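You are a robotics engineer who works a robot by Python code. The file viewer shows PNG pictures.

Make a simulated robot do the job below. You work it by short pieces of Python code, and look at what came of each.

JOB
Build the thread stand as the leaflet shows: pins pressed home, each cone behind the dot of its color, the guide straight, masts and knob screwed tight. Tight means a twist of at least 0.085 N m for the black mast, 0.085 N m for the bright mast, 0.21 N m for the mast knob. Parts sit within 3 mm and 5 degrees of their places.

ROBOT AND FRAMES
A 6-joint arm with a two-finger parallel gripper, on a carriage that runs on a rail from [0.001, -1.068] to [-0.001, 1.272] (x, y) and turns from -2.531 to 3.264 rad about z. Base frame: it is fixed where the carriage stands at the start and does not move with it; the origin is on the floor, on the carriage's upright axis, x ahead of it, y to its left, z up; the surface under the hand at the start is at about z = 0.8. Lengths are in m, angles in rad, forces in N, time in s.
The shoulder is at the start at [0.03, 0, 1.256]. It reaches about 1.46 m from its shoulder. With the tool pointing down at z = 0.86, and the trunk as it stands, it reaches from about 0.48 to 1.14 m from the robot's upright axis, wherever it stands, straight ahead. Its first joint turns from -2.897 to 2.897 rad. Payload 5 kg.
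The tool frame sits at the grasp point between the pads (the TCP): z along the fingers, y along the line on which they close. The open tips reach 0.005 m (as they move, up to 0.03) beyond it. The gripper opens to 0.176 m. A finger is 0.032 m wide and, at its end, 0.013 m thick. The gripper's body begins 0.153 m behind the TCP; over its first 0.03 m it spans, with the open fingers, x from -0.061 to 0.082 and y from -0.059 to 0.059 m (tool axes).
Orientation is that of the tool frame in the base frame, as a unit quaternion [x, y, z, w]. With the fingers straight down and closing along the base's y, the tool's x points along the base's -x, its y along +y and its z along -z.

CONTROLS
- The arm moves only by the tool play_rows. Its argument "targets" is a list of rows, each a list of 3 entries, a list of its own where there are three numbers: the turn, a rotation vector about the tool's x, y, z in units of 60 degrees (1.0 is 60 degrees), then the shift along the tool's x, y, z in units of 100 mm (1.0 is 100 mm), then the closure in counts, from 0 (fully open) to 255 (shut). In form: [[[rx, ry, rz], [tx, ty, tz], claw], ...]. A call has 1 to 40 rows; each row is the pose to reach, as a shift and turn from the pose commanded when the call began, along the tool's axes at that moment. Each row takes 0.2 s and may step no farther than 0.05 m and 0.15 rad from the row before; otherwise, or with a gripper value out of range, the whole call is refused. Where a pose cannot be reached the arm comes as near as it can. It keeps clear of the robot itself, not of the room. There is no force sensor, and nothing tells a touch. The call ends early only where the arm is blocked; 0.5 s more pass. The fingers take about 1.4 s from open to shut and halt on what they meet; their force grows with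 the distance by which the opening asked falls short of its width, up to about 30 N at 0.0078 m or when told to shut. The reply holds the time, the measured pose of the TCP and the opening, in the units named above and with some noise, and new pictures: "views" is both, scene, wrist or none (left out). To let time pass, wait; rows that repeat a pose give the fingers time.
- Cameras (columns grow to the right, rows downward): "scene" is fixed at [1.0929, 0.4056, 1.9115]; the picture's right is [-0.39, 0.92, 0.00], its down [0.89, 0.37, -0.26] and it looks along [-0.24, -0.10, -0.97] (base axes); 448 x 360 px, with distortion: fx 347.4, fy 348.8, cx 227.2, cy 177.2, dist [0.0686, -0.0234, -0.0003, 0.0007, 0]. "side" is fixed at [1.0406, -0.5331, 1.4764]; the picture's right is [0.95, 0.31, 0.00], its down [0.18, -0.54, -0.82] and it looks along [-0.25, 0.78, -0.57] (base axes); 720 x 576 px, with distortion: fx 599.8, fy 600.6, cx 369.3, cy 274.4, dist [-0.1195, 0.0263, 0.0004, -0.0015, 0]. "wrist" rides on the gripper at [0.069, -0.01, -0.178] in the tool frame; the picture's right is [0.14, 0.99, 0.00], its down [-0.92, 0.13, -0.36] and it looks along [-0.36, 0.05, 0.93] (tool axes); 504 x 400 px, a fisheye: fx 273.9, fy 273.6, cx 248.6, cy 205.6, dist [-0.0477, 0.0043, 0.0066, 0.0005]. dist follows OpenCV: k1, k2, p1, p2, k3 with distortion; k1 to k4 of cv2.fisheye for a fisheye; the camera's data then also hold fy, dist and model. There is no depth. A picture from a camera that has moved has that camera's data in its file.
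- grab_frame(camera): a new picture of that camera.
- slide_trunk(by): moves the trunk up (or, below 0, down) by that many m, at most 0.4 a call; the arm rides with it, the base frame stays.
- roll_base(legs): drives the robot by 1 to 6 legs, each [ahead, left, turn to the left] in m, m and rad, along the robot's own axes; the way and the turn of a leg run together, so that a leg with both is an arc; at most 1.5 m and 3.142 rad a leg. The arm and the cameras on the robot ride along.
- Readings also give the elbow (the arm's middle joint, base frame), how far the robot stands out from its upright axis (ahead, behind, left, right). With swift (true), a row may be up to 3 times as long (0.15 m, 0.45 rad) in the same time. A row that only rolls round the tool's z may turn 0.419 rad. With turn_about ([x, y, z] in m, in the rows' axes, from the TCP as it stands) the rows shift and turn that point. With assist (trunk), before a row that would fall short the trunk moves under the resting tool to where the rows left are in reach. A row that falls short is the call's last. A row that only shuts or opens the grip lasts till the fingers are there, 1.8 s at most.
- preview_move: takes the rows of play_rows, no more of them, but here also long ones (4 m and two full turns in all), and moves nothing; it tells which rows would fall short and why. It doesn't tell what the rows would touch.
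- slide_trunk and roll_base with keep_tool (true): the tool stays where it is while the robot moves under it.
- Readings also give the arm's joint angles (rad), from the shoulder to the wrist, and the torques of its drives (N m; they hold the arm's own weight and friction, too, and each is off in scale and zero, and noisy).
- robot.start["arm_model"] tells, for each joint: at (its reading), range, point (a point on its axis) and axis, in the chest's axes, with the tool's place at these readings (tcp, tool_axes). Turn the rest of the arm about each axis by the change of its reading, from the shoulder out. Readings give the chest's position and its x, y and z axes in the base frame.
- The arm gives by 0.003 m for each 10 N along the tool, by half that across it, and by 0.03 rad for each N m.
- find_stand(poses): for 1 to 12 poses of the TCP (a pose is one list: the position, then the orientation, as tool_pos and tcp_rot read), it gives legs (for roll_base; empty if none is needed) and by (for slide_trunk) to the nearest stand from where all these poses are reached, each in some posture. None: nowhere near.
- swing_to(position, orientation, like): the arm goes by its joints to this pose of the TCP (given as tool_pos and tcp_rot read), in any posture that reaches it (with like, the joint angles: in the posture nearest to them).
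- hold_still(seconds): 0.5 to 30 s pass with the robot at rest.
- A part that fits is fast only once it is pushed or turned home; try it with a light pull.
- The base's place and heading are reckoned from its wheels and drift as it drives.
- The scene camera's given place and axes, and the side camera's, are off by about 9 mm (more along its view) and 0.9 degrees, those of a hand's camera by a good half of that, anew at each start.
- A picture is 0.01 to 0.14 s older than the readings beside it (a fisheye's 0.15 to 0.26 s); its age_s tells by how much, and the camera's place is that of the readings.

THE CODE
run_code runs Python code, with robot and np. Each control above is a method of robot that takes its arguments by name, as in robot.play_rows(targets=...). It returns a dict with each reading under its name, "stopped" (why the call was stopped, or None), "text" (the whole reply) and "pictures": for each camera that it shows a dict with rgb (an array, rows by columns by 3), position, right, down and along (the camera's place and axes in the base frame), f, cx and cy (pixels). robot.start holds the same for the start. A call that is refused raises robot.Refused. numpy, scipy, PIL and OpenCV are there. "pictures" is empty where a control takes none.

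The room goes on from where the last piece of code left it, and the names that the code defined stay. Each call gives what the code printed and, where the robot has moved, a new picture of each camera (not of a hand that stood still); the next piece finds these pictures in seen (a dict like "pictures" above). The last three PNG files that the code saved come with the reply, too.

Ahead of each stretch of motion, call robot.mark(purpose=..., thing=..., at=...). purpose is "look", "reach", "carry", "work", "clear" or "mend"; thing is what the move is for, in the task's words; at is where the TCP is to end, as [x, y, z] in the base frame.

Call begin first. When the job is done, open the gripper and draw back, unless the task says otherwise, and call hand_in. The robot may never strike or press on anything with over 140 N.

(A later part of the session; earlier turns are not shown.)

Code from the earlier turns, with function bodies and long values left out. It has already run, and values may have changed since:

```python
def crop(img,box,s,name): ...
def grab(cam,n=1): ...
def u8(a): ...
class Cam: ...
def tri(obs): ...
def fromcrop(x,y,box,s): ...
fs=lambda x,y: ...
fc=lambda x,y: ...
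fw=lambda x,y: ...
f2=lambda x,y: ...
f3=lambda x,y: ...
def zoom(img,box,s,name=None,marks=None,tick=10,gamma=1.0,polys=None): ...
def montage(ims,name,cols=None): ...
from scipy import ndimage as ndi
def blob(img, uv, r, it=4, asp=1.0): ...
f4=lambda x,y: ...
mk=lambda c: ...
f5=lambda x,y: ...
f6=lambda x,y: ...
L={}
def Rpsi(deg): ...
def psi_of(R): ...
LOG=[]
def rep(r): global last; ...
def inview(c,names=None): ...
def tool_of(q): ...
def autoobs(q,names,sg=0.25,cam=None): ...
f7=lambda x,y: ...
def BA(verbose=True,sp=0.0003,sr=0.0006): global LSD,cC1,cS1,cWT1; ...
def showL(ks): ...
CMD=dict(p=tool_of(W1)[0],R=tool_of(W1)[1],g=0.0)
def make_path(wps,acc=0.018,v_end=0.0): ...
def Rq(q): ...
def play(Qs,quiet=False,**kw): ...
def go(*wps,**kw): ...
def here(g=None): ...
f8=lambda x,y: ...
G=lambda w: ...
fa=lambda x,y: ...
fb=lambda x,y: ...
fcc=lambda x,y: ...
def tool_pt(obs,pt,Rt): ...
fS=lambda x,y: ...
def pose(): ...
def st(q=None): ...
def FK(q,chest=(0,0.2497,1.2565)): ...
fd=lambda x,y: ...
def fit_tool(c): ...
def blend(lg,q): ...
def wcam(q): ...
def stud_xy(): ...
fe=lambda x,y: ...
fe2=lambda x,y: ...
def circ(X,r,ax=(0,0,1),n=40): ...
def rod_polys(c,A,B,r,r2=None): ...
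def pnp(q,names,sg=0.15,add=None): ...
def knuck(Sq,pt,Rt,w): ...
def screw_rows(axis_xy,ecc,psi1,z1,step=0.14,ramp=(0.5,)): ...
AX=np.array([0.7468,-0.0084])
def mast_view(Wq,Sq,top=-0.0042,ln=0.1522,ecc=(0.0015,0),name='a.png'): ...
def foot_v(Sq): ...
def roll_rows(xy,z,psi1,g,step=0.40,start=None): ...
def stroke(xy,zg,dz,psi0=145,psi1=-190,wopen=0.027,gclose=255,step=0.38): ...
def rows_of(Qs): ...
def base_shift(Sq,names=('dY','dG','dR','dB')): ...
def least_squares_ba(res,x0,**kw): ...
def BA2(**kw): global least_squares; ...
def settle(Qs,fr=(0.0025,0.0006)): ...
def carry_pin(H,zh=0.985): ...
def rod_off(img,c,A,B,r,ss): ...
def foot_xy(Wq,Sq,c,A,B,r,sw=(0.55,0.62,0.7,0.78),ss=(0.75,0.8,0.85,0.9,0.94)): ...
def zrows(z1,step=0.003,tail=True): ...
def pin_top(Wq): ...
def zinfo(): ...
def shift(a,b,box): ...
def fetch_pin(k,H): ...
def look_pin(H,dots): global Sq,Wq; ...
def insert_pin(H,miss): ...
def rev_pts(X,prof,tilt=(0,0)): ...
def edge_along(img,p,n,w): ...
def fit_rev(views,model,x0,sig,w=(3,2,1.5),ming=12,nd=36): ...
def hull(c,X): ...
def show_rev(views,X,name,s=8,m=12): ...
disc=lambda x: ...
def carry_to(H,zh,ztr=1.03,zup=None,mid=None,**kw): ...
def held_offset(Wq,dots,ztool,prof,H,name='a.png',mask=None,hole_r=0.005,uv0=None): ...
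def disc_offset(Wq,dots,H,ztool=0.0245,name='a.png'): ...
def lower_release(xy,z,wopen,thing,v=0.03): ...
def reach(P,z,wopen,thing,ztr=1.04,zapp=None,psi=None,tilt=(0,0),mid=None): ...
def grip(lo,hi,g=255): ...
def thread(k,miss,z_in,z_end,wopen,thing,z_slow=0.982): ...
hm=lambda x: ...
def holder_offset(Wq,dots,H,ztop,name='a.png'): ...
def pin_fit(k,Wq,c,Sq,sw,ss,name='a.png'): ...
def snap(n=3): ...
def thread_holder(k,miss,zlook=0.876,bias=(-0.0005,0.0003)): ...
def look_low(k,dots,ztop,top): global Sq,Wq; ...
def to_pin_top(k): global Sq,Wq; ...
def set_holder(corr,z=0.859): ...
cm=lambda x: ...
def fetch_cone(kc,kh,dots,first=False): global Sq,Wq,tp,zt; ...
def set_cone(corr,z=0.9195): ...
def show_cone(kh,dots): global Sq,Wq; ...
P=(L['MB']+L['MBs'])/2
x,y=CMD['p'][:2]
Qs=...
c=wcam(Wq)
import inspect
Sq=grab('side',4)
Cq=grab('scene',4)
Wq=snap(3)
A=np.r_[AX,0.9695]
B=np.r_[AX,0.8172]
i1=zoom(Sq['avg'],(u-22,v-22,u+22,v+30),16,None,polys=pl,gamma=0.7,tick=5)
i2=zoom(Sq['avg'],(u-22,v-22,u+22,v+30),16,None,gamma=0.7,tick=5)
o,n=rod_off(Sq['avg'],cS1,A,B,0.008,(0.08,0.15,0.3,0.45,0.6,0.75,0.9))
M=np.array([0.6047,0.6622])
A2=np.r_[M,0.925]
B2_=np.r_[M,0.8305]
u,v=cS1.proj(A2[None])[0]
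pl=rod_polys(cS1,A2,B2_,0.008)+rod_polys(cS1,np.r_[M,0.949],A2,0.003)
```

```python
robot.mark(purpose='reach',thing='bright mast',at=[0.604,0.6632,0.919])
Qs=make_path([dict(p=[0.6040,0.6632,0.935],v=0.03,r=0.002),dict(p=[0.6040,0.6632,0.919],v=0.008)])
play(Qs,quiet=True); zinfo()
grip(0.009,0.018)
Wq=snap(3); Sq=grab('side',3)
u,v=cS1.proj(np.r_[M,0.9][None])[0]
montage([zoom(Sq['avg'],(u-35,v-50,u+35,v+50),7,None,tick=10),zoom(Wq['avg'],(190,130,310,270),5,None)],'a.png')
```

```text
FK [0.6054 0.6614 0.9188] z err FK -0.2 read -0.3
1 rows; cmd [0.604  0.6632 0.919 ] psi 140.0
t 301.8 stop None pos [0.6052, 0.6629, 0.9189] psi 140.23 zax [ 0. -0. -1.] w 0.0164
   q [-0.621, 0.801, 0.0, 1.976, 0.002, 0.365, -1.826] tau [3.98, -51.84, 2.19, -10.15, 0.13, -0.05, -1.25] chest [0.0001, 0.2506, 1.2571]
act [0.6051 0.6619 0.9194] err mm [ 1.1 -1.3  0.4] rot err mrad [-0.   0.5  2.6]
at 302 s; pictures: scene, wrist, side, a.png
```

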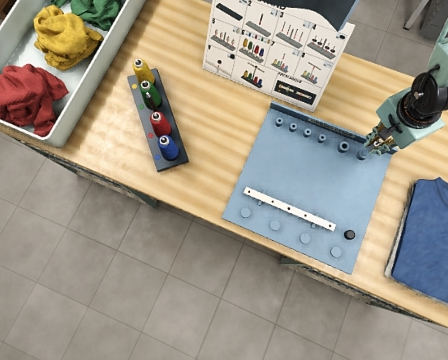

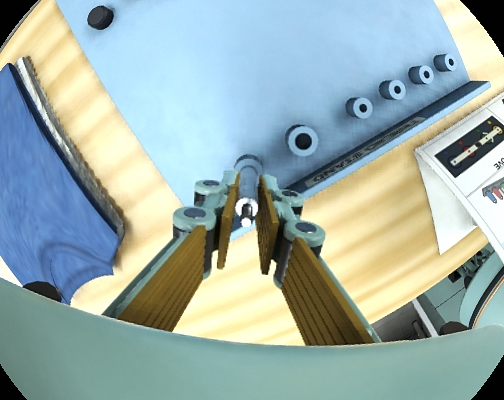

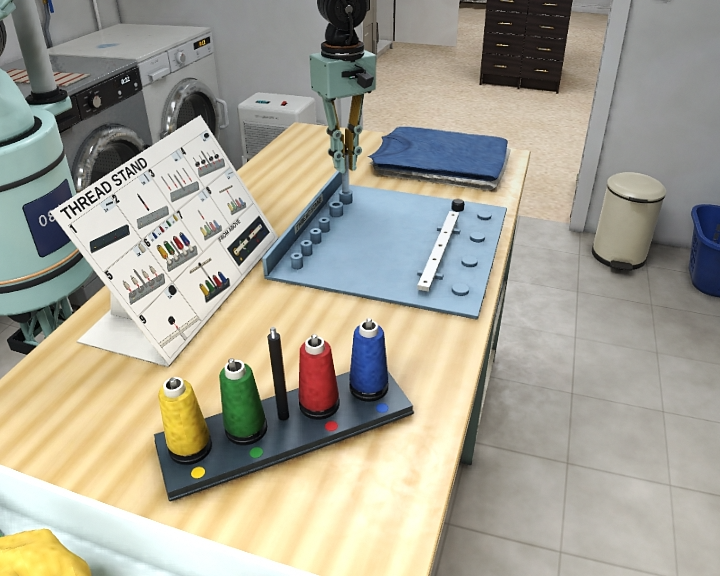

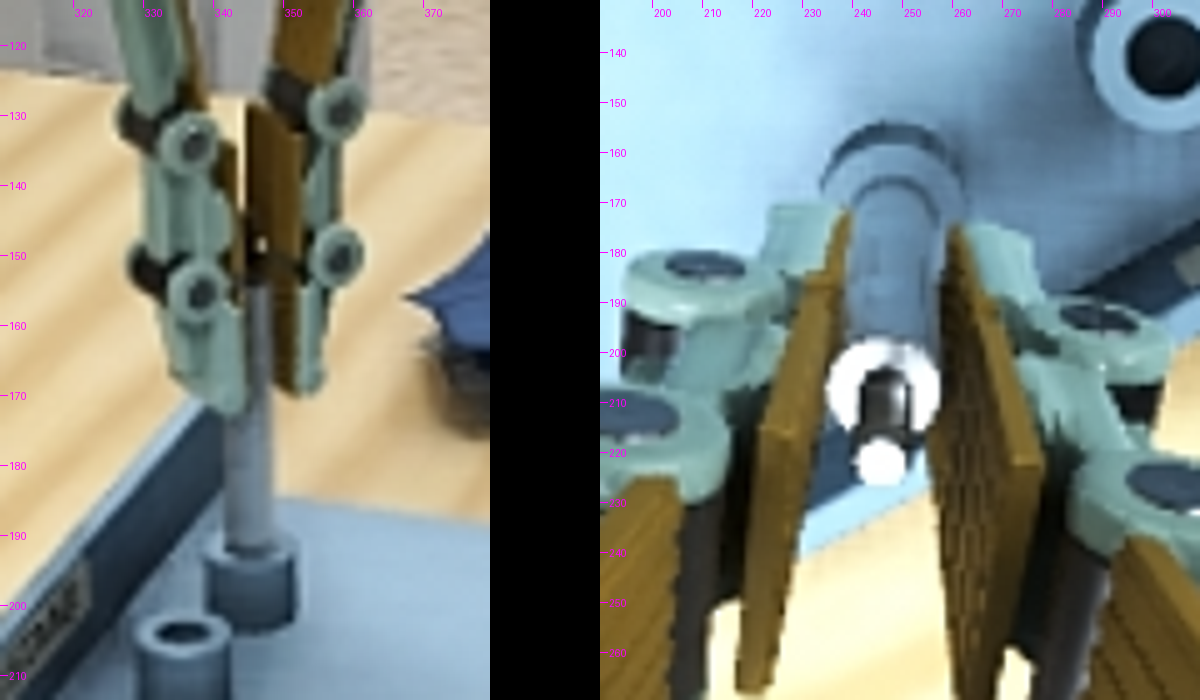

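```python
A=np.array([0,0,0.9194-0.925]);B=np.array([0,0,0.9194-0.8305]);T_=np.array([0,0,0.9194-0.949])
pl=rod_polys(cWT1,A,B,0.008)+rod_polys(cWT1,T_,A,0.003)
zoom(Wq['avg'],(225,150,275,235),12,'a.png',polys=pl,tick=5)
x,y=CMD['p'][:2]
Qs=settle(make_path([dict(p=[x,y,0.955],v=0.012,r=0.002),dict(p=[x,y,1.03],r=0.07),dict(p=[0.70,0.30,1.13],r=0.1),dict(p=[AX[0]-0.0005,AX[1]+0.0012,1.135],psi=143,r=0.018),dict(p=[AX[0]-0.0005,AX[1]+0.0012,1.107],v=0.015)]))
print(len(Qs)); print(Qs[:,:3].round(3))
print(robot.preview_move(targets=rows_of(Qs[:40]))['text'][:600])
```

```text
24
[[ 0.604  0.663  0.93 ]
 [ 0.604  0.663  0.942]
 [ 0.604  0.663  0.954]
 [ 0.604  0.663  0.977]
 [ 0.606  0.656  1.015]
 [ 0.615  0.62   1.041]
 [ 0.627  0.577  1.054]
 [ 0.638  0.533  1.066]
 [ 0.65   0.49   1.078]
 [ 0.661  0.447  1.09 ]
 [ 0.673  0.403  1.102]
 [ 0.684  0.36   1.113]
 [ 0.694  0.315  1.121]
 [ 0.703  0.27   1.127]
 [ 0.711  0.224  1.131]
 [ 0.718  0.179  1.132]
 [ 0.725  0.133  1.133]
 [ 0.732  0.087  1.133]
 [ 0.739  0.041  1.134]
 [ 0.745  0.003  1.134]
 [ 0.746 -0.007  1.118]
 [ 0.746 -0.007  1.11 ]
 [ 0.746 -0.007  1.108]
 [ 0.746 -0.007  1.107]]
every row is in reach
at 302 s; pictures: scene, wrist, side, a.png
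```

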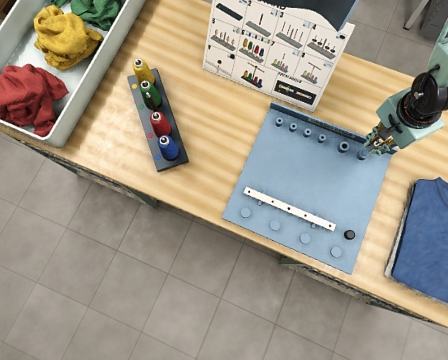

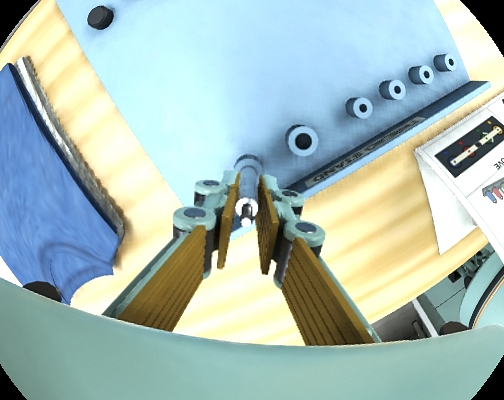

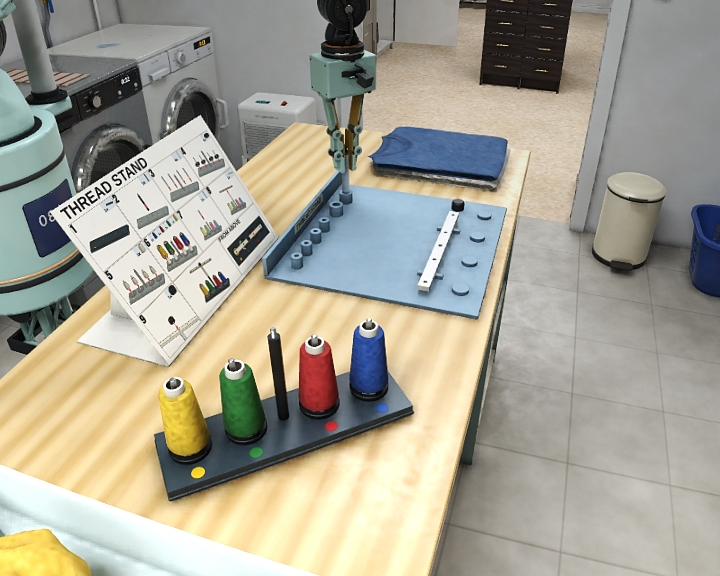

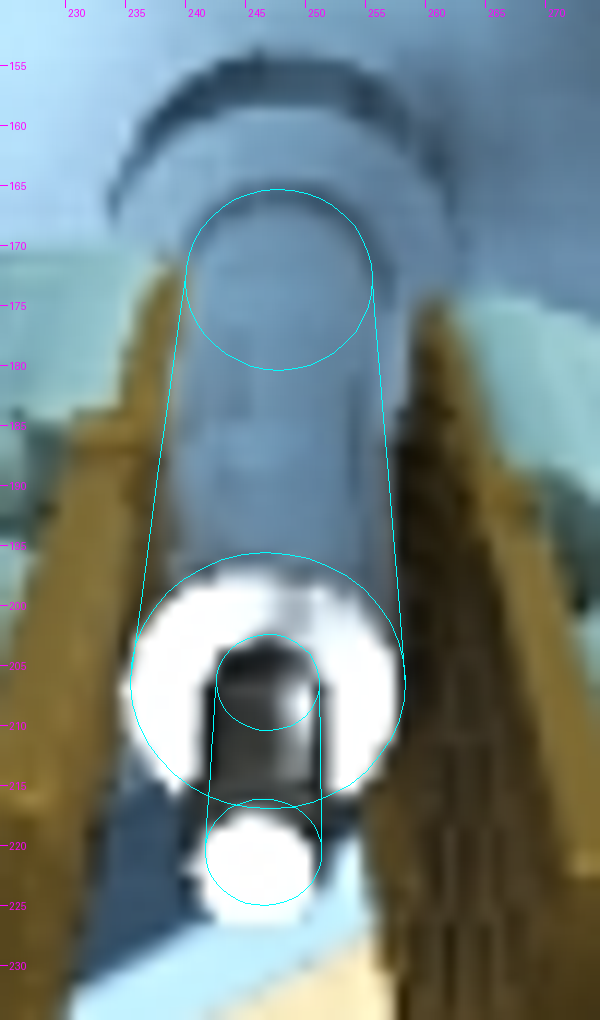

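```python
robot.mark(purpose='carry',thing='bright mast',at=[AX[0],AX[1],1.083])
play(Qs); Wq=snap(3); Sq=grab('side',4); Cq=grab('scene',4)
p,R=Wq['T']; print(p,R)
A=p+R@np.array([-0.0005,0,0.03]); B=p+R@np.array([0,0,0.1145])
pl=rod_polys(cS1,A,B,0.008)+rod_polys(cS1,np.r_[AX,0.981],np.r_[AX,0.9675],0.0033)
u,v=cS1.proj(B[None])[0]
montage([zoom(Sq['avg'],(u-30,v-70,u+30,v+35),8,None,polys=pl,tick=10),zoom(Sq['avg'],(u-30,v-70,u+30,v+35),8,None,tick=10)],'a.png')
c=wcam(Wq)
pl=rod_polys(c,A,B,0.008)+rod_polys(c,np.r_[AX,0.9675],np.r_[AX,0.8172],0.008)
montage([zoom(Wq['avg'],(220,120,280,235),8,None,polys=pl,tick=10),zoom(Wq['avg'],(220,120,280,235),8,None,tick=10)],'b.png')
```

```text
24 rows; cmd [ 0.7463 -0.0072  1.107 ] psi 143.0
t 306.9 stop None pos [0.7459, -0.007, 1.1063] psi 143.17 zax [ 0.0032 -0.0032 -1.    ] w 0.0164
   q [0.346, 0.618, 0.0, 1.791, 0.0, 0.73, -2.843] tau [4.58, -49.71, 2.26, -14.77, 0.23, -0.04, -1.34] chest [0.0, 0.2506, 1.2571]
act [ 0.7465 -0.0079  1.1068] err mm [ 0.2 -0.7 -0.2] rot err mrad [-0.9 -2.5  2.9]
[ 0.7465 -0.0079  1.1068] [[ 0.8004 -0.5995  0.0025]
 [-0.5995 -0.8004 -0.0009]
 [ 0.0025 -0.0008 -1.    ]]
at 307 s; pictures: scene, wrist, side, a.png, b.png
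```

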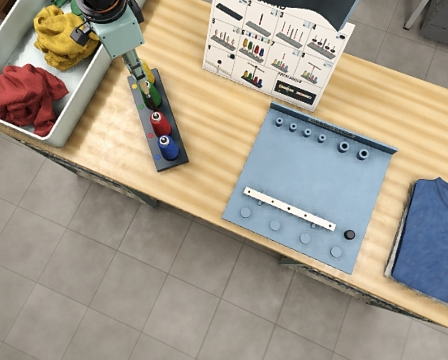

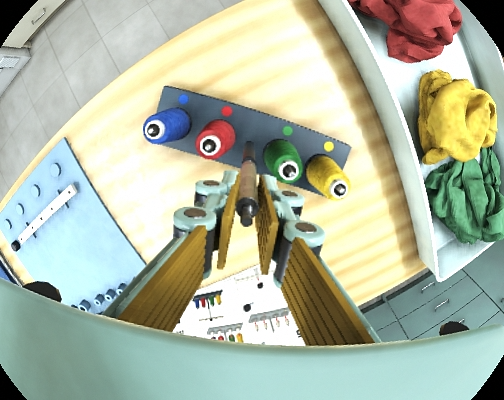

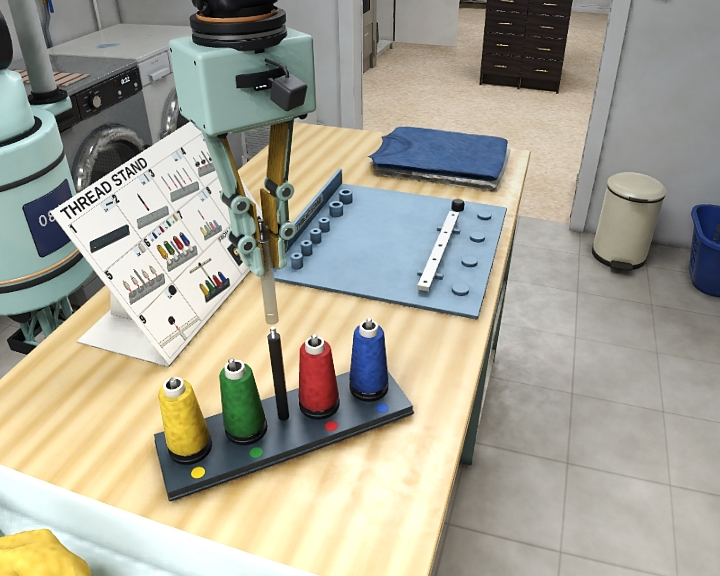

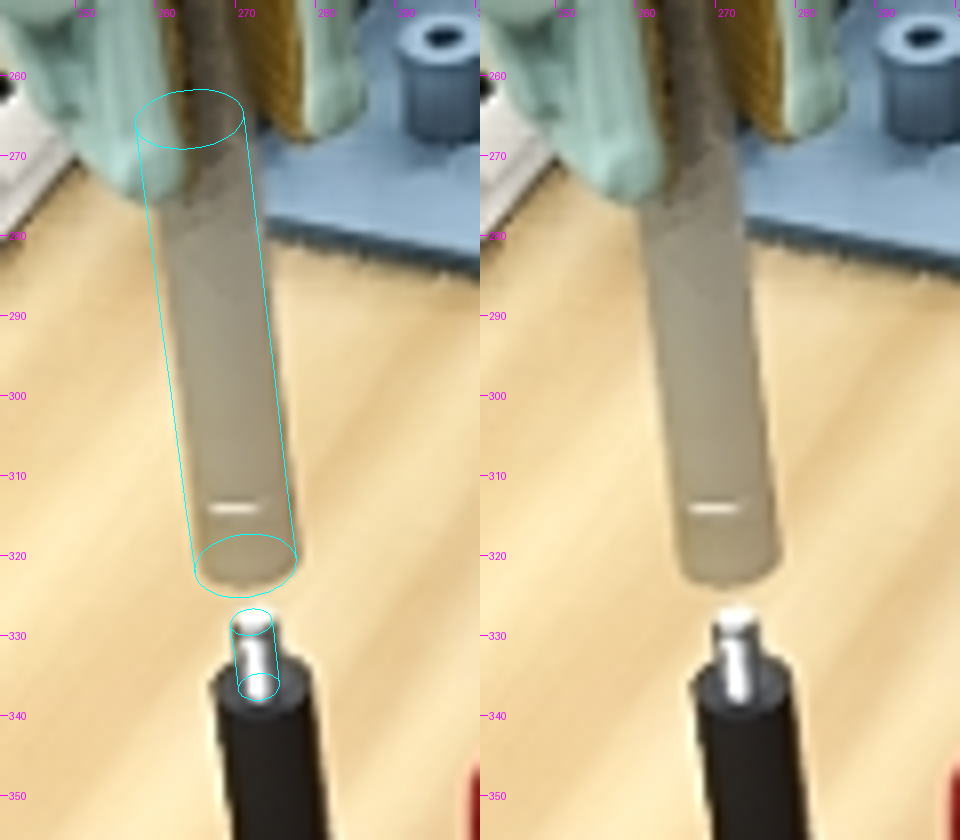

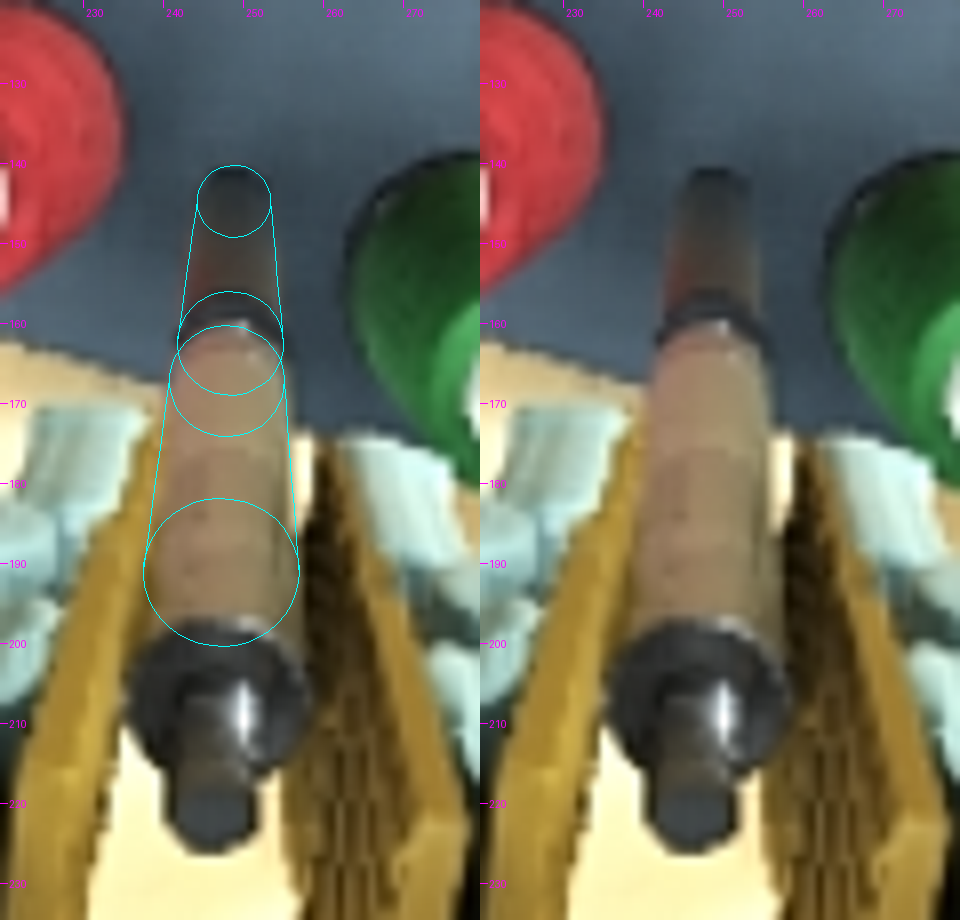

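```python
Av=np.r_[AX,1.07];Bv=np.r_[AX,0.90]
def offs(img,c,zs,r=0.008):
    o,n=rod_off(img,c,Av,Bv,r,[(1.07-z)/0.17 for z in zs]); return (o*1000).round(2).tolist(),n.round(2)
print('side bright',offs(Sq['avg'],cS1,[1.055,1.04,1.025,1.012,1.0]))
print('side black',offs(Sq['avg'],cS1,[0.958,0.95,0.94,0.92]))
print('scene bright',offs(Cq['avg'],cC1,[1.03,1.02,1.012,1.0]))
c=pnp(Wq,['dY','dG','dR','dB']); print(fit_tool(c))
print('wrist bright',offs(Wq['avg'],c,[1.02,1.01,1.0,0.995]))
print('wrist black',offs(Wq['avg'],c,[0.965,0.95,0.93,0.91]))
pl=[c.proj(circ(np.r_[AX,z],0.008,np.array([0,0,1.]))) for z in (0.993,0.9675,0.8172)]
montage([zoom(Wq['avg'],(235,135,262,175),20,None,polys=pl,tick=5,gamma=0.7),zoom(Wq['avg'],(235,135,262,175),20,None,tick=5,gamma=0.7)],'b.png')
u,v=cC1.proj(np.r_[AX,1.0][None])[0]
pl=rod_polys(cC1,Av,np.r_[AX,0.993],0.008)+rod_polys(cC1,np.r_[AX,0.9675],Bv,0.008)
montage([zoom(Cq['avg'],(u-15,v-20,u+15,v+20),20,None,polys=pl,gamma=0.7,tick=5),zoom(Cq['avg'],(u-15,v-20,u+15,v+20),20,None,gamma=0.7,tick=5)],'a.png')
```

```text
side bright ([[-1.1, 15.87], [-1.02, 15.77], [-1.08, 15.86], [-0.95, 16.02], [-0.85, 16.24]], array([-0.87, -0.49, -0.  ]))
side black ([[-0.47, 16.46], [-0.43, 15.78], [-0.65, 15.76], [-0.35, 15.91]], array([-0.87, -0.49, -0.  ]))
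scene bright ([[-0.83, 20.82], [-0.32, 19.9], [1.78, 17.57], [1.42, 17.48]], array([ 0.76, -0.65,  0.  ]))
pnp [ 0.2 -0.1  0.2 -0.2 -0.2  0.9] res [0.1  0.1  0.23 0.13]
(array([ 0.7468, -0.008 ,  1.1071]), array([[ 0.8009, -0.5988,  0.0026],
       [-0.5988, -0.8009, -0.0011],
       [ 0.0028, -0.0007, -1.    ]]))
wrist bright ([[-0.02, 21.48], [-1.58, 19.38], [-0.61, 17.32], [0.09, 15.19]], array([-0.5 , -0.87, -0.  ]))
wrist black ([[-0.86, 15.2], [-0.12, 14.77], [0.14, 15.98], [0.14, 16.73]], array([-0.5 , -0.87, -0.  ]))
at 307 s; pictures: b.png, a.png
```

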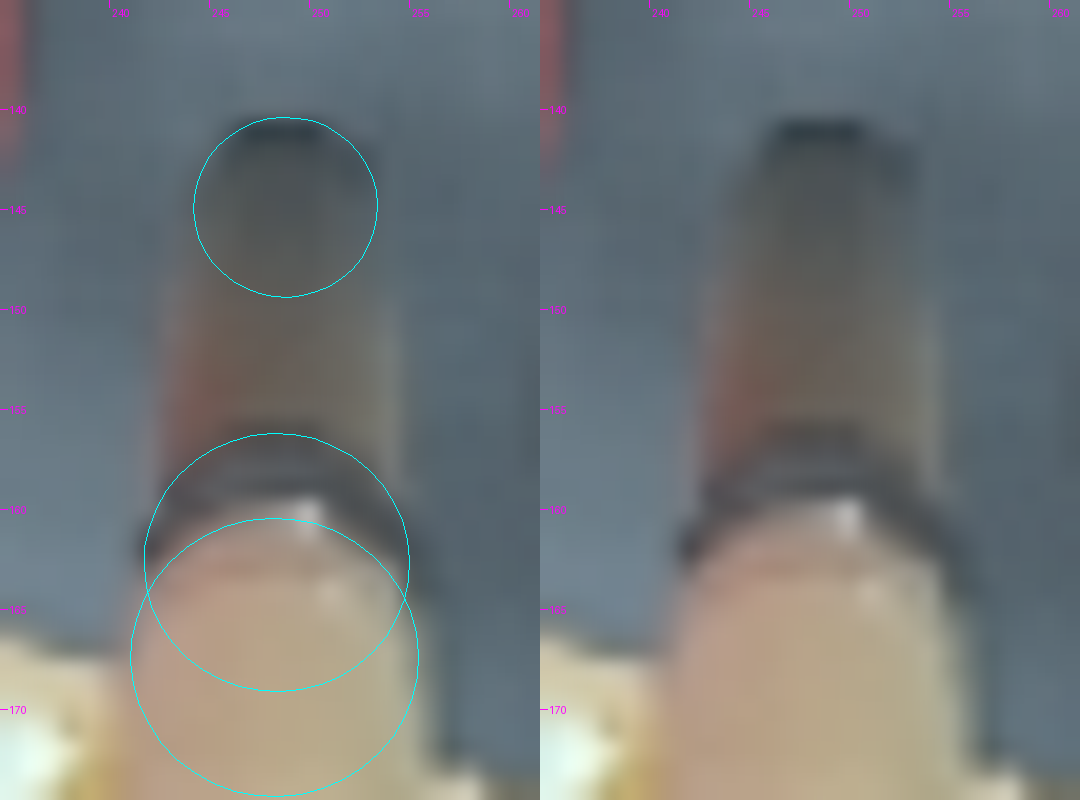

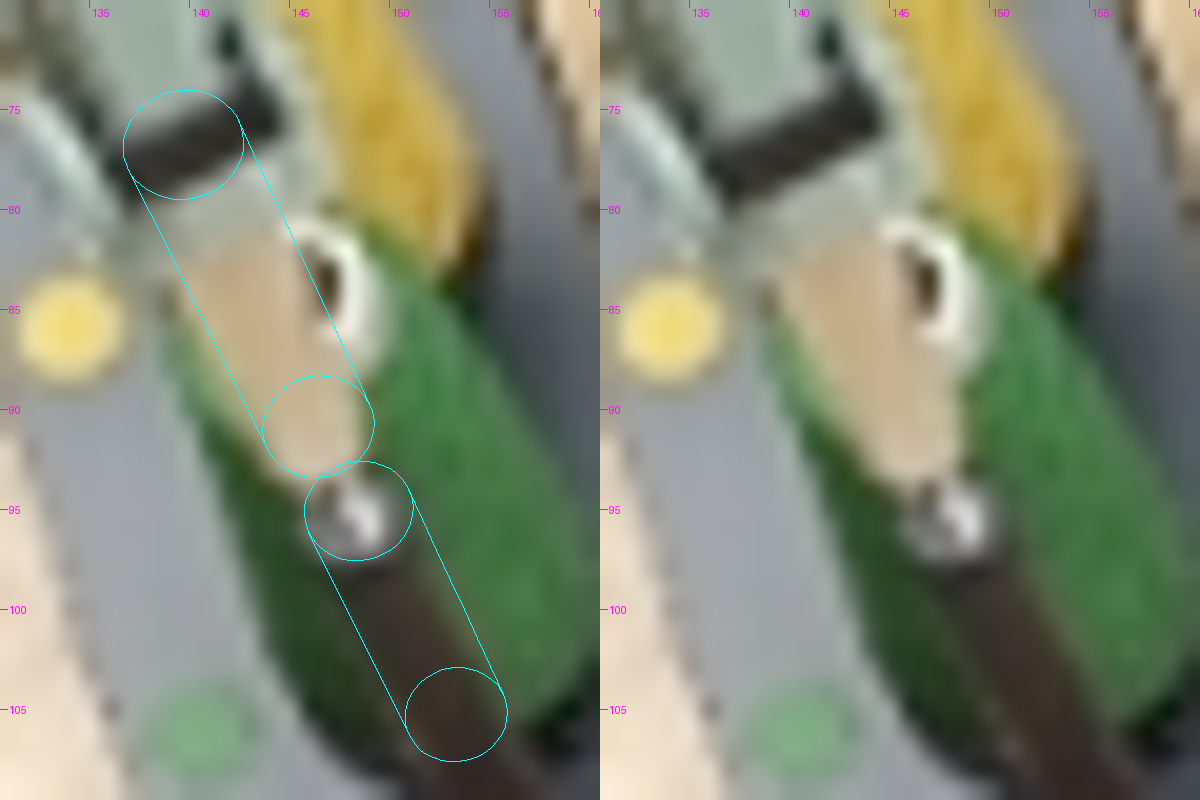

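```python
Sh=Sq
xy=CMD['p'][:2]+[-0.0003,-0.0002]
Qs=make_path([dict(p=[xy[0],xy[1],1.098],v=0.005,r=0.001),dict(p=[xy[0],xy[1],1.0855],v=0.003)])
play(Qs); zinfo()
Sq=grab('side',4); Wq=snap(3)
u,v=cS1.proj(np.r_[AX,0.975][None])[0]
def joint_view(Sq,name='a.png',more=[]):
    u,v=cS1.proj(np.r_[AX,0.975][None])[0]
    montage([zoom(s['avg'],(u-14,v-25,u+14,v+20),14,None,tick=5,gamma=0.8) for s in more+[Sq]],name)
joint_view(Sq,more=[Sh])
print('side bright',offs(Sq['avg'],cS1,[1.04,1.025,1.012,1.0,0.99]))
print('side black',offs(Sq['avg'],cS1,[0.958,0.95,0.94,0.92]))
```

```text
6 rows; cmd [ 0.746  -0.0074  1.0855] psi 143.0
t 308.4 stop None pos [0.7461, -0.0075, 1.0867] psi 143.17 zax [ 0.0051  0.0025 -1.    ] w 0.0164
   q [0.347, 0.639, 0.0, 1.805, 0.002, 0.695, -2.847] tau [3.39, -49.32, 2.2, -14.28, 0.17, -0.04, -1.27] chest [0.0, 0.2506, 1.2571]
   FK [ 0.7458 -0.0087  1.0864] z err FK 0.9 read 1.2
act [ 0.7463 -0.0081  1.0862] err mm [ 0.3 -0.7  0.7] rot err mrad [ 1.1 -3.7  3. ]
side bright ([[-0.45, 15.67], [-0.43, 16.1], [-0.37, 16.22], [-0.49, 16.35], [-0.35, 15.99]], array([-0.87, -0.49, -0.  ]))
side black ([[-0.41, 16.3], [-0.38, 15.71], [-0.56, 15.85], [-0.26, 15.92]], array([-0.87, -0.49, -0.  ]))
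at 308 s; pictures: scene, wrist, side, a.png
```

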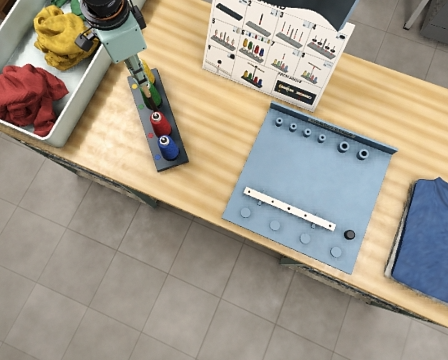

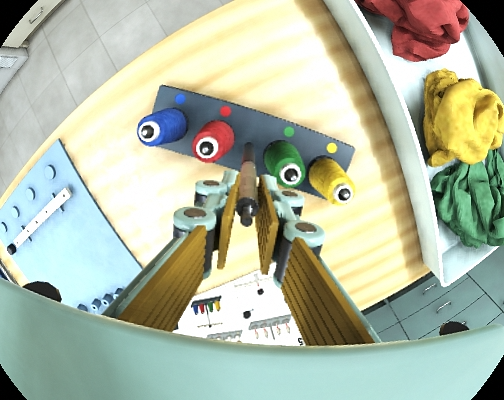

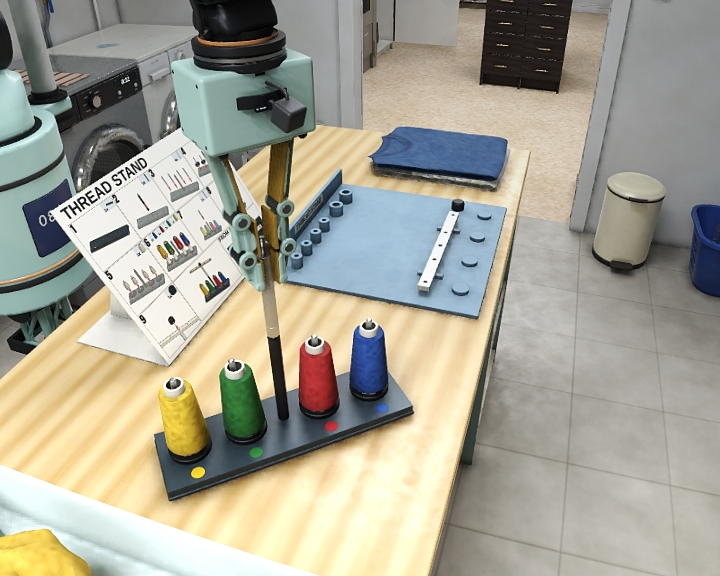

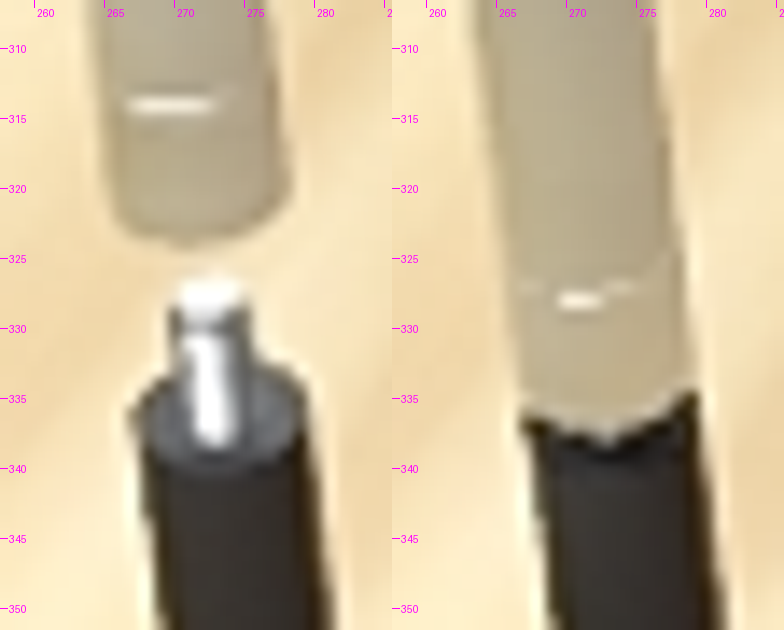

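```python
def edge_v(Sq,us=(272,273,274),v0=333,v1=346):
    im=Sq['avg'].mean(2); vs=np.arange(v0,v1,0.05); pr=np.mean([ndi.map_coordinates(im,[vs,np.full_like(vs,u)],order=3) for u in us],0)
    g=-np.gradient(pr); i=np.argmax(g); w=np.clip(g-g[i]*0.5,0,None); return (vs*w).sum()/w.sum()
print('edge',edge_v(Sq), 'black shoulder front', edge_v(Sh,v0=339.5,v1=345))
XY=CMD['p'][:2].copy()
robot.mark(purpose='work',thing='bright mast',at=[AX[0],AX[1],1.082])
a=here(); a[2]=1.0838
play(np.vstack([a,roll_rows(XY,1.0826,-190,255,step=0.36,start=a)])); zinfo()
Sp=Sq; Sq=grab('side',4); print('edge',edge_v(Sq),base_shift(Sq)); joint_view(Sq,more=[Sp])
print('side bright',offs(Sq['avg'],cS1,[1.04,1.025,1.012,1.0,0.99]))
print('side black',offs(Sq['avg'],cS1,[0.958,0.95,0.94,0.92]))
```

```text
edge 337.66819074068746 black shoulder front 340.64391659325486
19 rows; cmd [ 0.746  -0.0074  1.0826] psi -190.0
t 313.0 stop None pos [0.747, -0.0067, 1.0857] psi 170.13 zax [ 0.0022  0.0018 -1.    ] w 0.0164
   q [0.347, 0.642, 0.0, 1.801, 0.003, 0.698, 2.965] tau [3.78, -47.32, 2.13, -13.49, 0.04, -0.16, -1.42] chest [-0.0001, 0.2506, 1.2571]
   FK [ 0.7469 -0.0089  1.0855] z err FK 2.9 read 3.1
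edge 338.18521155701956 [[0.04, 0.11], [1.11, 0.52], [0.32, 0.2], [5.36, -0.01]]
side bright ([[-0.46, 15.85], [-0.43, 16.12], [-0.41, 16.28], [-0.48, 16.38], [-0.5, 16.42]], array([-0.87, -0.49, -0.  ]))
side black ([[-0.47, 16.38], [-0.41, 15.74], [-0.59, 15.85], [-0.3, 15.99]], array([-0.87, -0.49, -0.  ]))
at 313 s; pictures: scene, wrist, side, a.png
```

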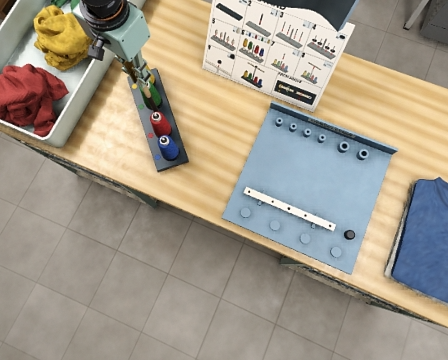

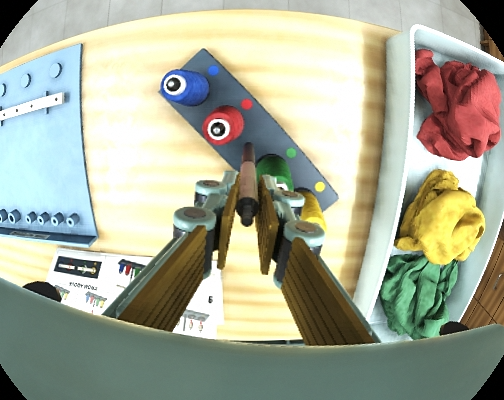

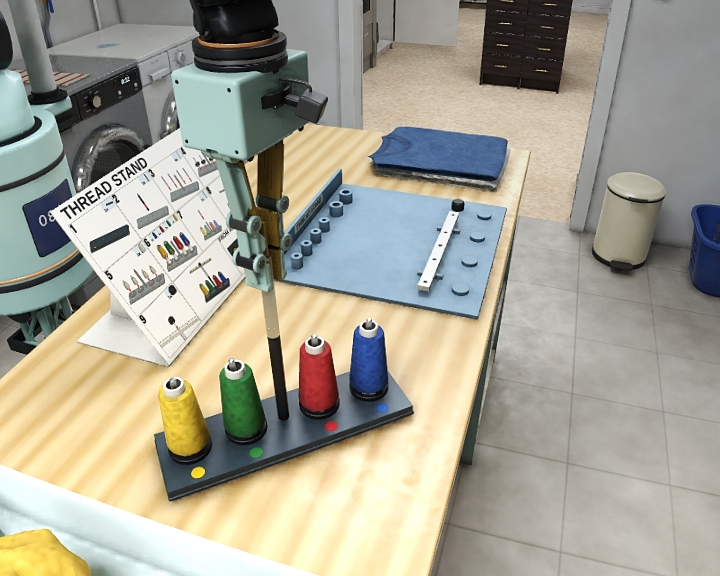

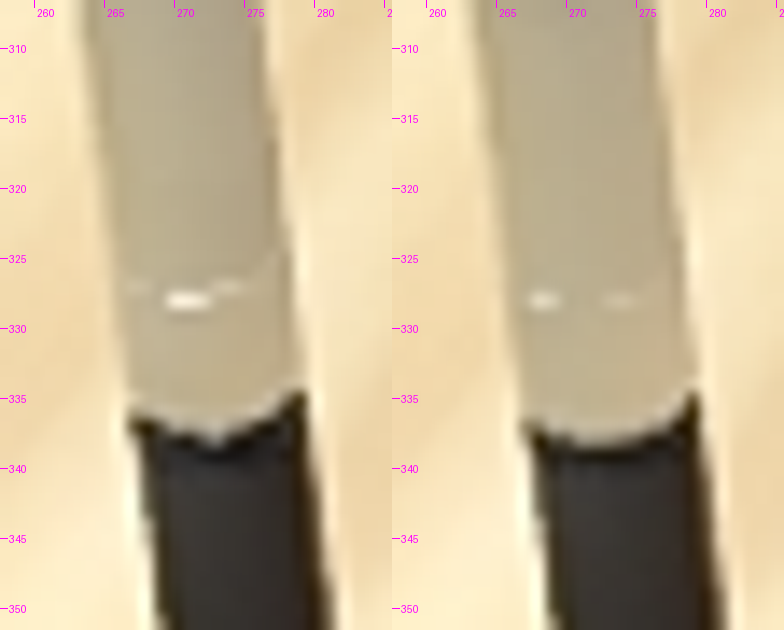

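```python
Sbase=Sh
def base_moved(Sq): 
    return [shift(Sbase['avg'],Sq['avg'],b)[0].round(2).tolist() for b in [(160,462,215,502),(370,395,420,425)]]
print(base_moved(Sq))
zg=1.0845
for i in range(3):
    Qs=stroke(XY,zg,0.001,gclose=G(0.0128)); play(Qs,quiet=True); zinfo()
    Sq=grab('side',4); e=edge_v(Sq); print('edge %.2f'%e,base_moved(Sq),'w',LOG[-1]['gripper_width'],'tau7',LOG[-1]['joint torques'][-1])
    zg-=0.001
    if e>340.2: break
joint_view(Sq,more=[Sp])
```

```text
[[0.0, -0.0], [-0.0, -0.0]]
   FK [ 0.747  -0.0078  1.084 ] z err FK 0.5 read 0.5
edge 338.48 [[-0.0, 0.0], [-0.01, 0.0]] w 0.0164 tau7 -1.49
   FK [ 0.7468 -0.0092  1.0833] z err FK 0.8 read 0.3
edge 339.18 [[-0.0, 0.0], [-0.0, 0.0]] w 0.0164 tau7 -1.3
   FK [ 0.7468 -0.0092  1.0825] z err FK 1.0 read 0.7
edge 340.00 [[-0.0, 0.0], [-0.0, 0.01]] w 0.0164 tau7 -1.47
at 344 s; pictures: scene, wrist, side, a.png
```

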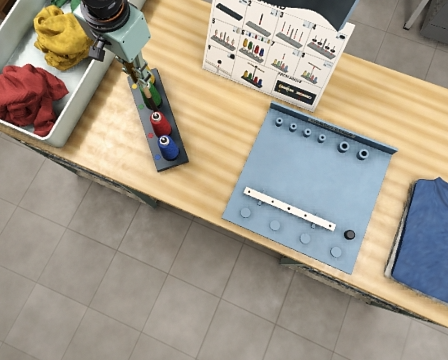

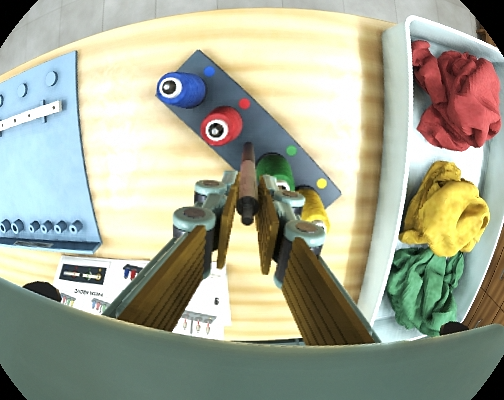

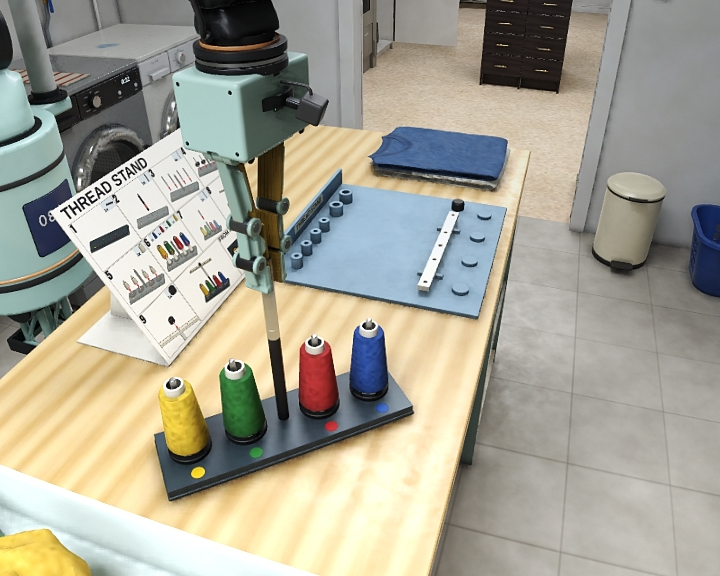

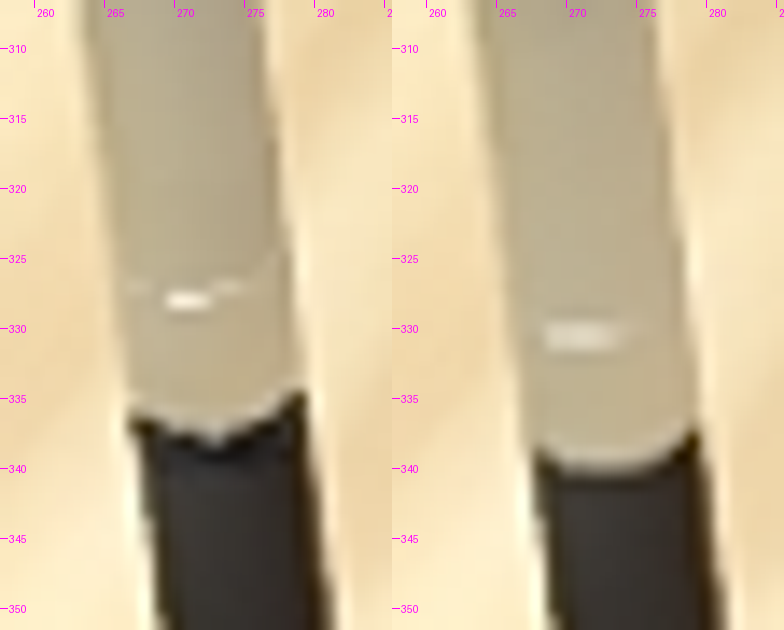

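```python
def tau7(n=6):
    t=[robot.grab_frame(camera='wrist')['joint torques'][-1] for i in range(n)]; return np.round([np.mean(t),np.std(t)],3)
print('free',tau7())
Sp=Sq
Qs=stroke(XY,zg,0.001,gclose=255,step=0.30); play(Qs,quiet=True); zinfo()
Sq=grab('side',4); e=edge_v(Sq); print('edge %.2f'%e,base_moved(Sq),'w',LOG[-1]['gripper_width'],'tau7',LOG[-1]['joint torques'][-1],tau7(),'q7',LOG[-1]['joint angles'][-1],[l['joint angles'][-1] for l in LOG[-8:]])
joint_view(Sq,more=[Sh,Sp])
```

```text
Traceback (most recent call last):
  File "code91", line 3, in <module>
    print('free',tau7())
                 ~~~~^^
  File "code91", line 2, in tau7
    t=[robot.grab_frame(camera='wrist')['joint torques'][-1] for i in range(n)]; return np.round([np.mean(t),np.std(t)],3)
       ~~~~~~~~~~~~~~~~~~~~~~~~~~~~~~~~^^^^^^^^^^^^^^^^^
KeyError: 'joint torques'
at 344 s; pictures: none, as the robot has not moved
```

```python
Sp=Sq
Qs=stroke(XY,zg,0.001,gclose=255,step=0.30); print(len(Qs)); play(Qs,quiet=True); zinfo()
Sq=grab('side',4); e=edge_v(Sq); print('edge %.2f'%e,base_moved(Sq),'w',LOG[-1]['gripper_width'],'tau7',[l['joint torques'][-1] for l in LOG[-7:]],'q7',[l['joint angles'][-1] for l in LOG[-7:]])
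joint_view(Sq,more=[Sh,Sp])
```

```text
41
   FK [ 0.7474 -0.0085  1.0818] z err FK 1.3 read 0.8
edge 340.14 [[-0.01, 0.01], [-0.01, -0.0]] w 0.0164 tau7 [-1.27, -1.42, -1.49, -1.3, -1.47, -1.31, -1.21] q7 [-2.847, 2.965, 2.976, 2.971, 2.971, 2.934, 2.964]
at 355 s; pictures: scene, wrist, side, a.png
```

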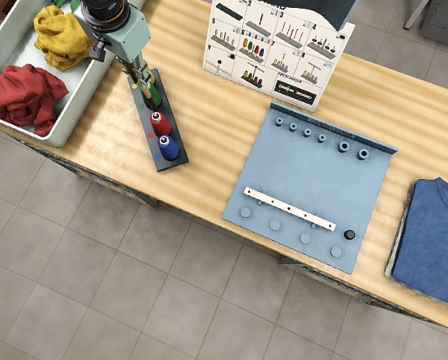

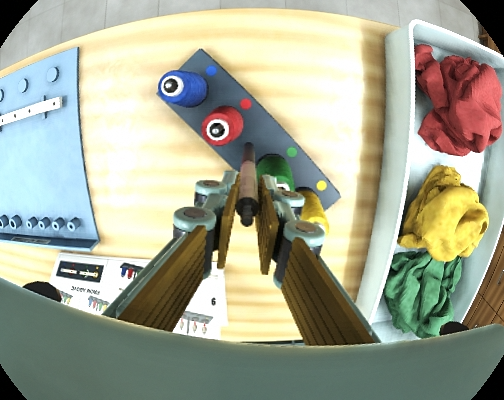

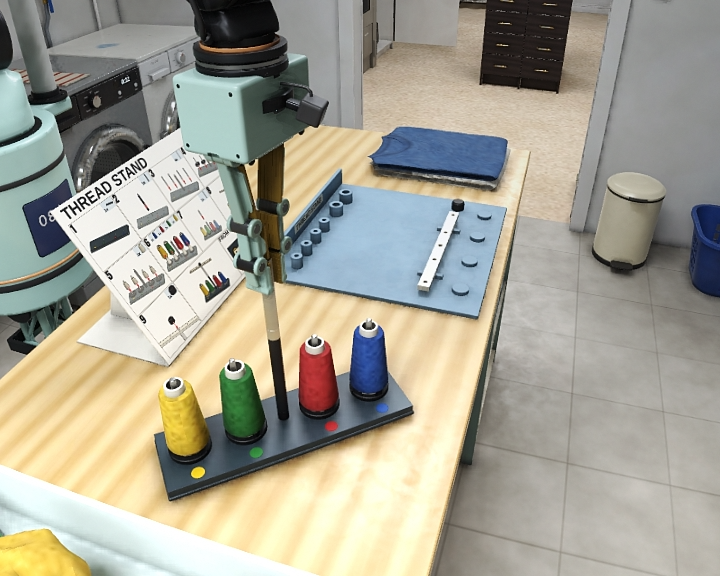

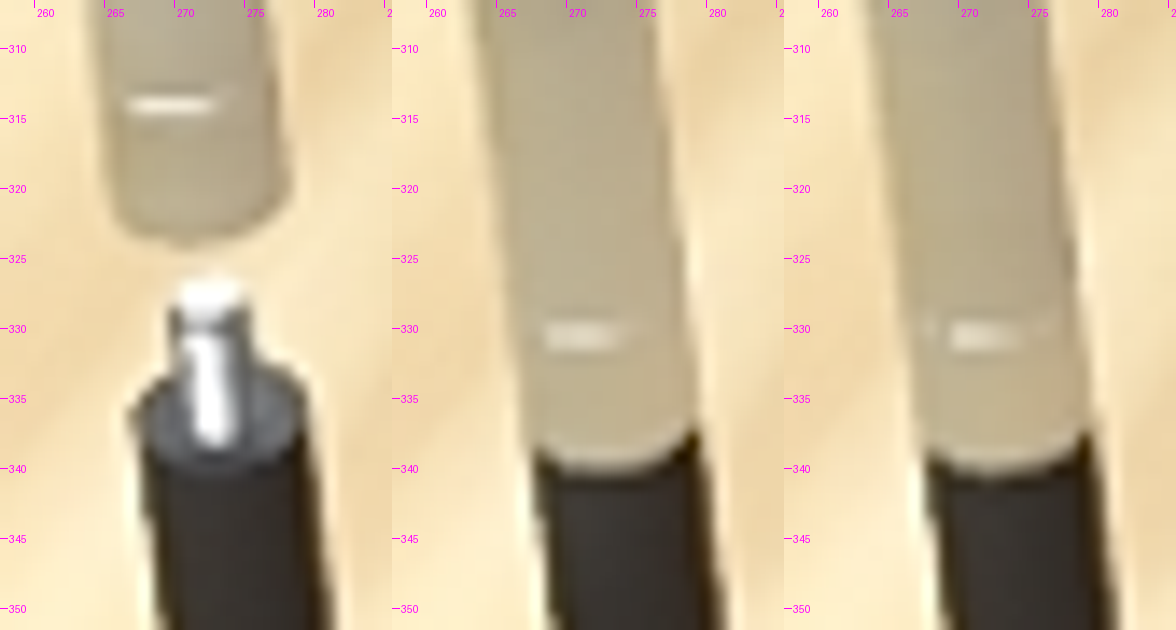

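```python
def col_edges(Sq,us=range(268,279),v0=333,v1=346):
    im=Sq['avg'].mean(2); out=[]
    for u in us:
        pr=im[v0:v1,u]; hi=pr[:2].mean(); lo=pr[-2:].mean(); out.append(v0-0.5+((pr-lo)/(hi-lo)).sum())
    return np.array(out)
Sq2=grab('side',8)
for s in (Sp,Sq,Sq2): e=col_edges(s); print(e.round(2),e[1:-1].mean().round(3))
np.set_printoptions(linewidth=200)
for s in (Sh,Sp,Sq2): print(s['avg'].mean(2)[336:344,267:280].round(0).astype(int))
tt=[robot.hold_still(seconds=0.5) for i in range(3)]
print([t['joint torques'][-1] for t in tt],[t['joint angles'][-1] for t in tt])
print([(round(l['clock']),l['joint angles'][-1],l['joint torques'][-1],l['gripper_width']) for l in LOG[:40]])
```

```text
[485.89 339.08 340.07 340.   340.13 340.17 340.06 339.9  339.53 339.   338.04] 339.772
[368.01 339.2  340.06 340.1  340.38 340.24 340.11 339.92 339.63 339.15 338.54] 339.866
[367.42 339.2  340.07 340.08 340.37 340.23 340.09 339.9  339.62 339.17 338.56] 339.858
[[124  76  89  80 113 255 255 168  86 101  91  87  78]
 [138  83  87  83 108 250 255 170  80  84  91  94  63]
 [183  74  87  87  81 144 197 120  64  82  90  73  24]
 [208  47  60  74  67  56  55  57  62  63  59  22  24]
 [233  58  29  44  52  55  53  52  44  30  29  25  23]
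 [243  68  33  38  37  40  39  37  34  32  31  28  20]
 [244  74  34  40  39  38  38  36  35  33  30  27  21]
 [243  81  31  38  39  38  38  36  35  32  31  29  20]]
[[166 152 156 156 156 157 157 157 156 155 156 156 155]
 [168 154 158 157 158 157 158 156 157 157 162 163 115]
 [174 144 165 163 161 160 160 159 163 165 162 111  25]
 [191  84 118 166 166 170 170 166 159 138  92  15  27]
 [218  51  36  89  92 103 102  96  81  51  24  22  27]
 [232  68  31  33  32  33  32  29  27  28  28  28  24]
 [242  79  36  39  40  38  38  36  35  33  32  29  24]
 [243  90  35  41  42  40  39  37  35  33  32  29  23]]
[[169 155 159 159 159 159 158 157 155 154 154 146 148]
 [186 157 159 158 159 159 158 157 156 154 153 155 129]
 [186 155 163 162 160 160 159 159 158 158 164 140  41]
 [196 100 122 167 170 169 168 168 156 141 113  60  20]
 [227  52  40  90 100 121 112  98  81  61  24  18  23]
 [241  68  28  30  31  45  37  26  24  25  26  26  21]
 [244  77  34  37  37  36  33  34  33  32  30  28  21]
 [243  84  32  39  38  38  37  36  34  32  31  28  21]]
[-1.16, -1.15, -1.2] [2.965, 2.965, 2.965]
[(2, -0.311, -1.19, 0.176), (5, -0.963, -1.25, 0.1005), (8, -1.812, -1.32, 0.0396), (9, -1.824, -1.42, 0.0297), (10, -1.824, -1.3, 0.0161), (15, -2.847, -1.31, 0.0161), (16, -2.841, -1.24, 0.0161), (19, -1.1, -1.38, 0.0161), (23, 2.936, -1.4, 0.0161), (33, 2.969, -1.43, 0.0165), (43, 2.971, -1.58, 0.0165), (52, 2.976, -1.58, 0.0165), (63, 2.965, -1.02, 0.0165), (68, -2.087, -1.3, 0.0165), (69, -1.782, -1.18, 0.0165), (71, -0.695, -1.18, 0.0165), (72, -0.693, -1.26, 0.0305), (76, -0.55, -1.35, 0.0254), (77, -0.552, -1.32, 0.0075), (81, -1.271, -1.24, 0.0075), (82, -1.265, -1.43, 0.0075), (84, -1.267, -1.34, 0.0075), (85, -1.271, -1.22, 0.0075), (85, -1.267, -1.45, 0.0075), (86, -1.283, -1.35, 0.0218),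 (91, -0.461, -1.34, 0.0077), (94, -1.166, -1.35, 0.0077), (96, -1.166, -1.34, 0.0077), (97, -1.171, -1.3, 0.0077), (98, -1.169, -1.13, 0.0077), (99, -1.169, -1.4, 0.0215), (103, -0.389, -1.35, 0.0074), (107, -1.037, -1.24, 0.0074), (108, -1.037, -1.26, 0.0074), (110, -1.037, -1.34, 0.0074), (111, -1.031, -1.35, 0.0074), (112, -1.035, -1.37, 0.0218), (116, -0.304, -1.27, 0.0076), (120, -0.951, -1.3, 0.0076), (121, -0.948, -1.27, 0.0076)]
at 356 s; pictures: scene, wrist, side
```

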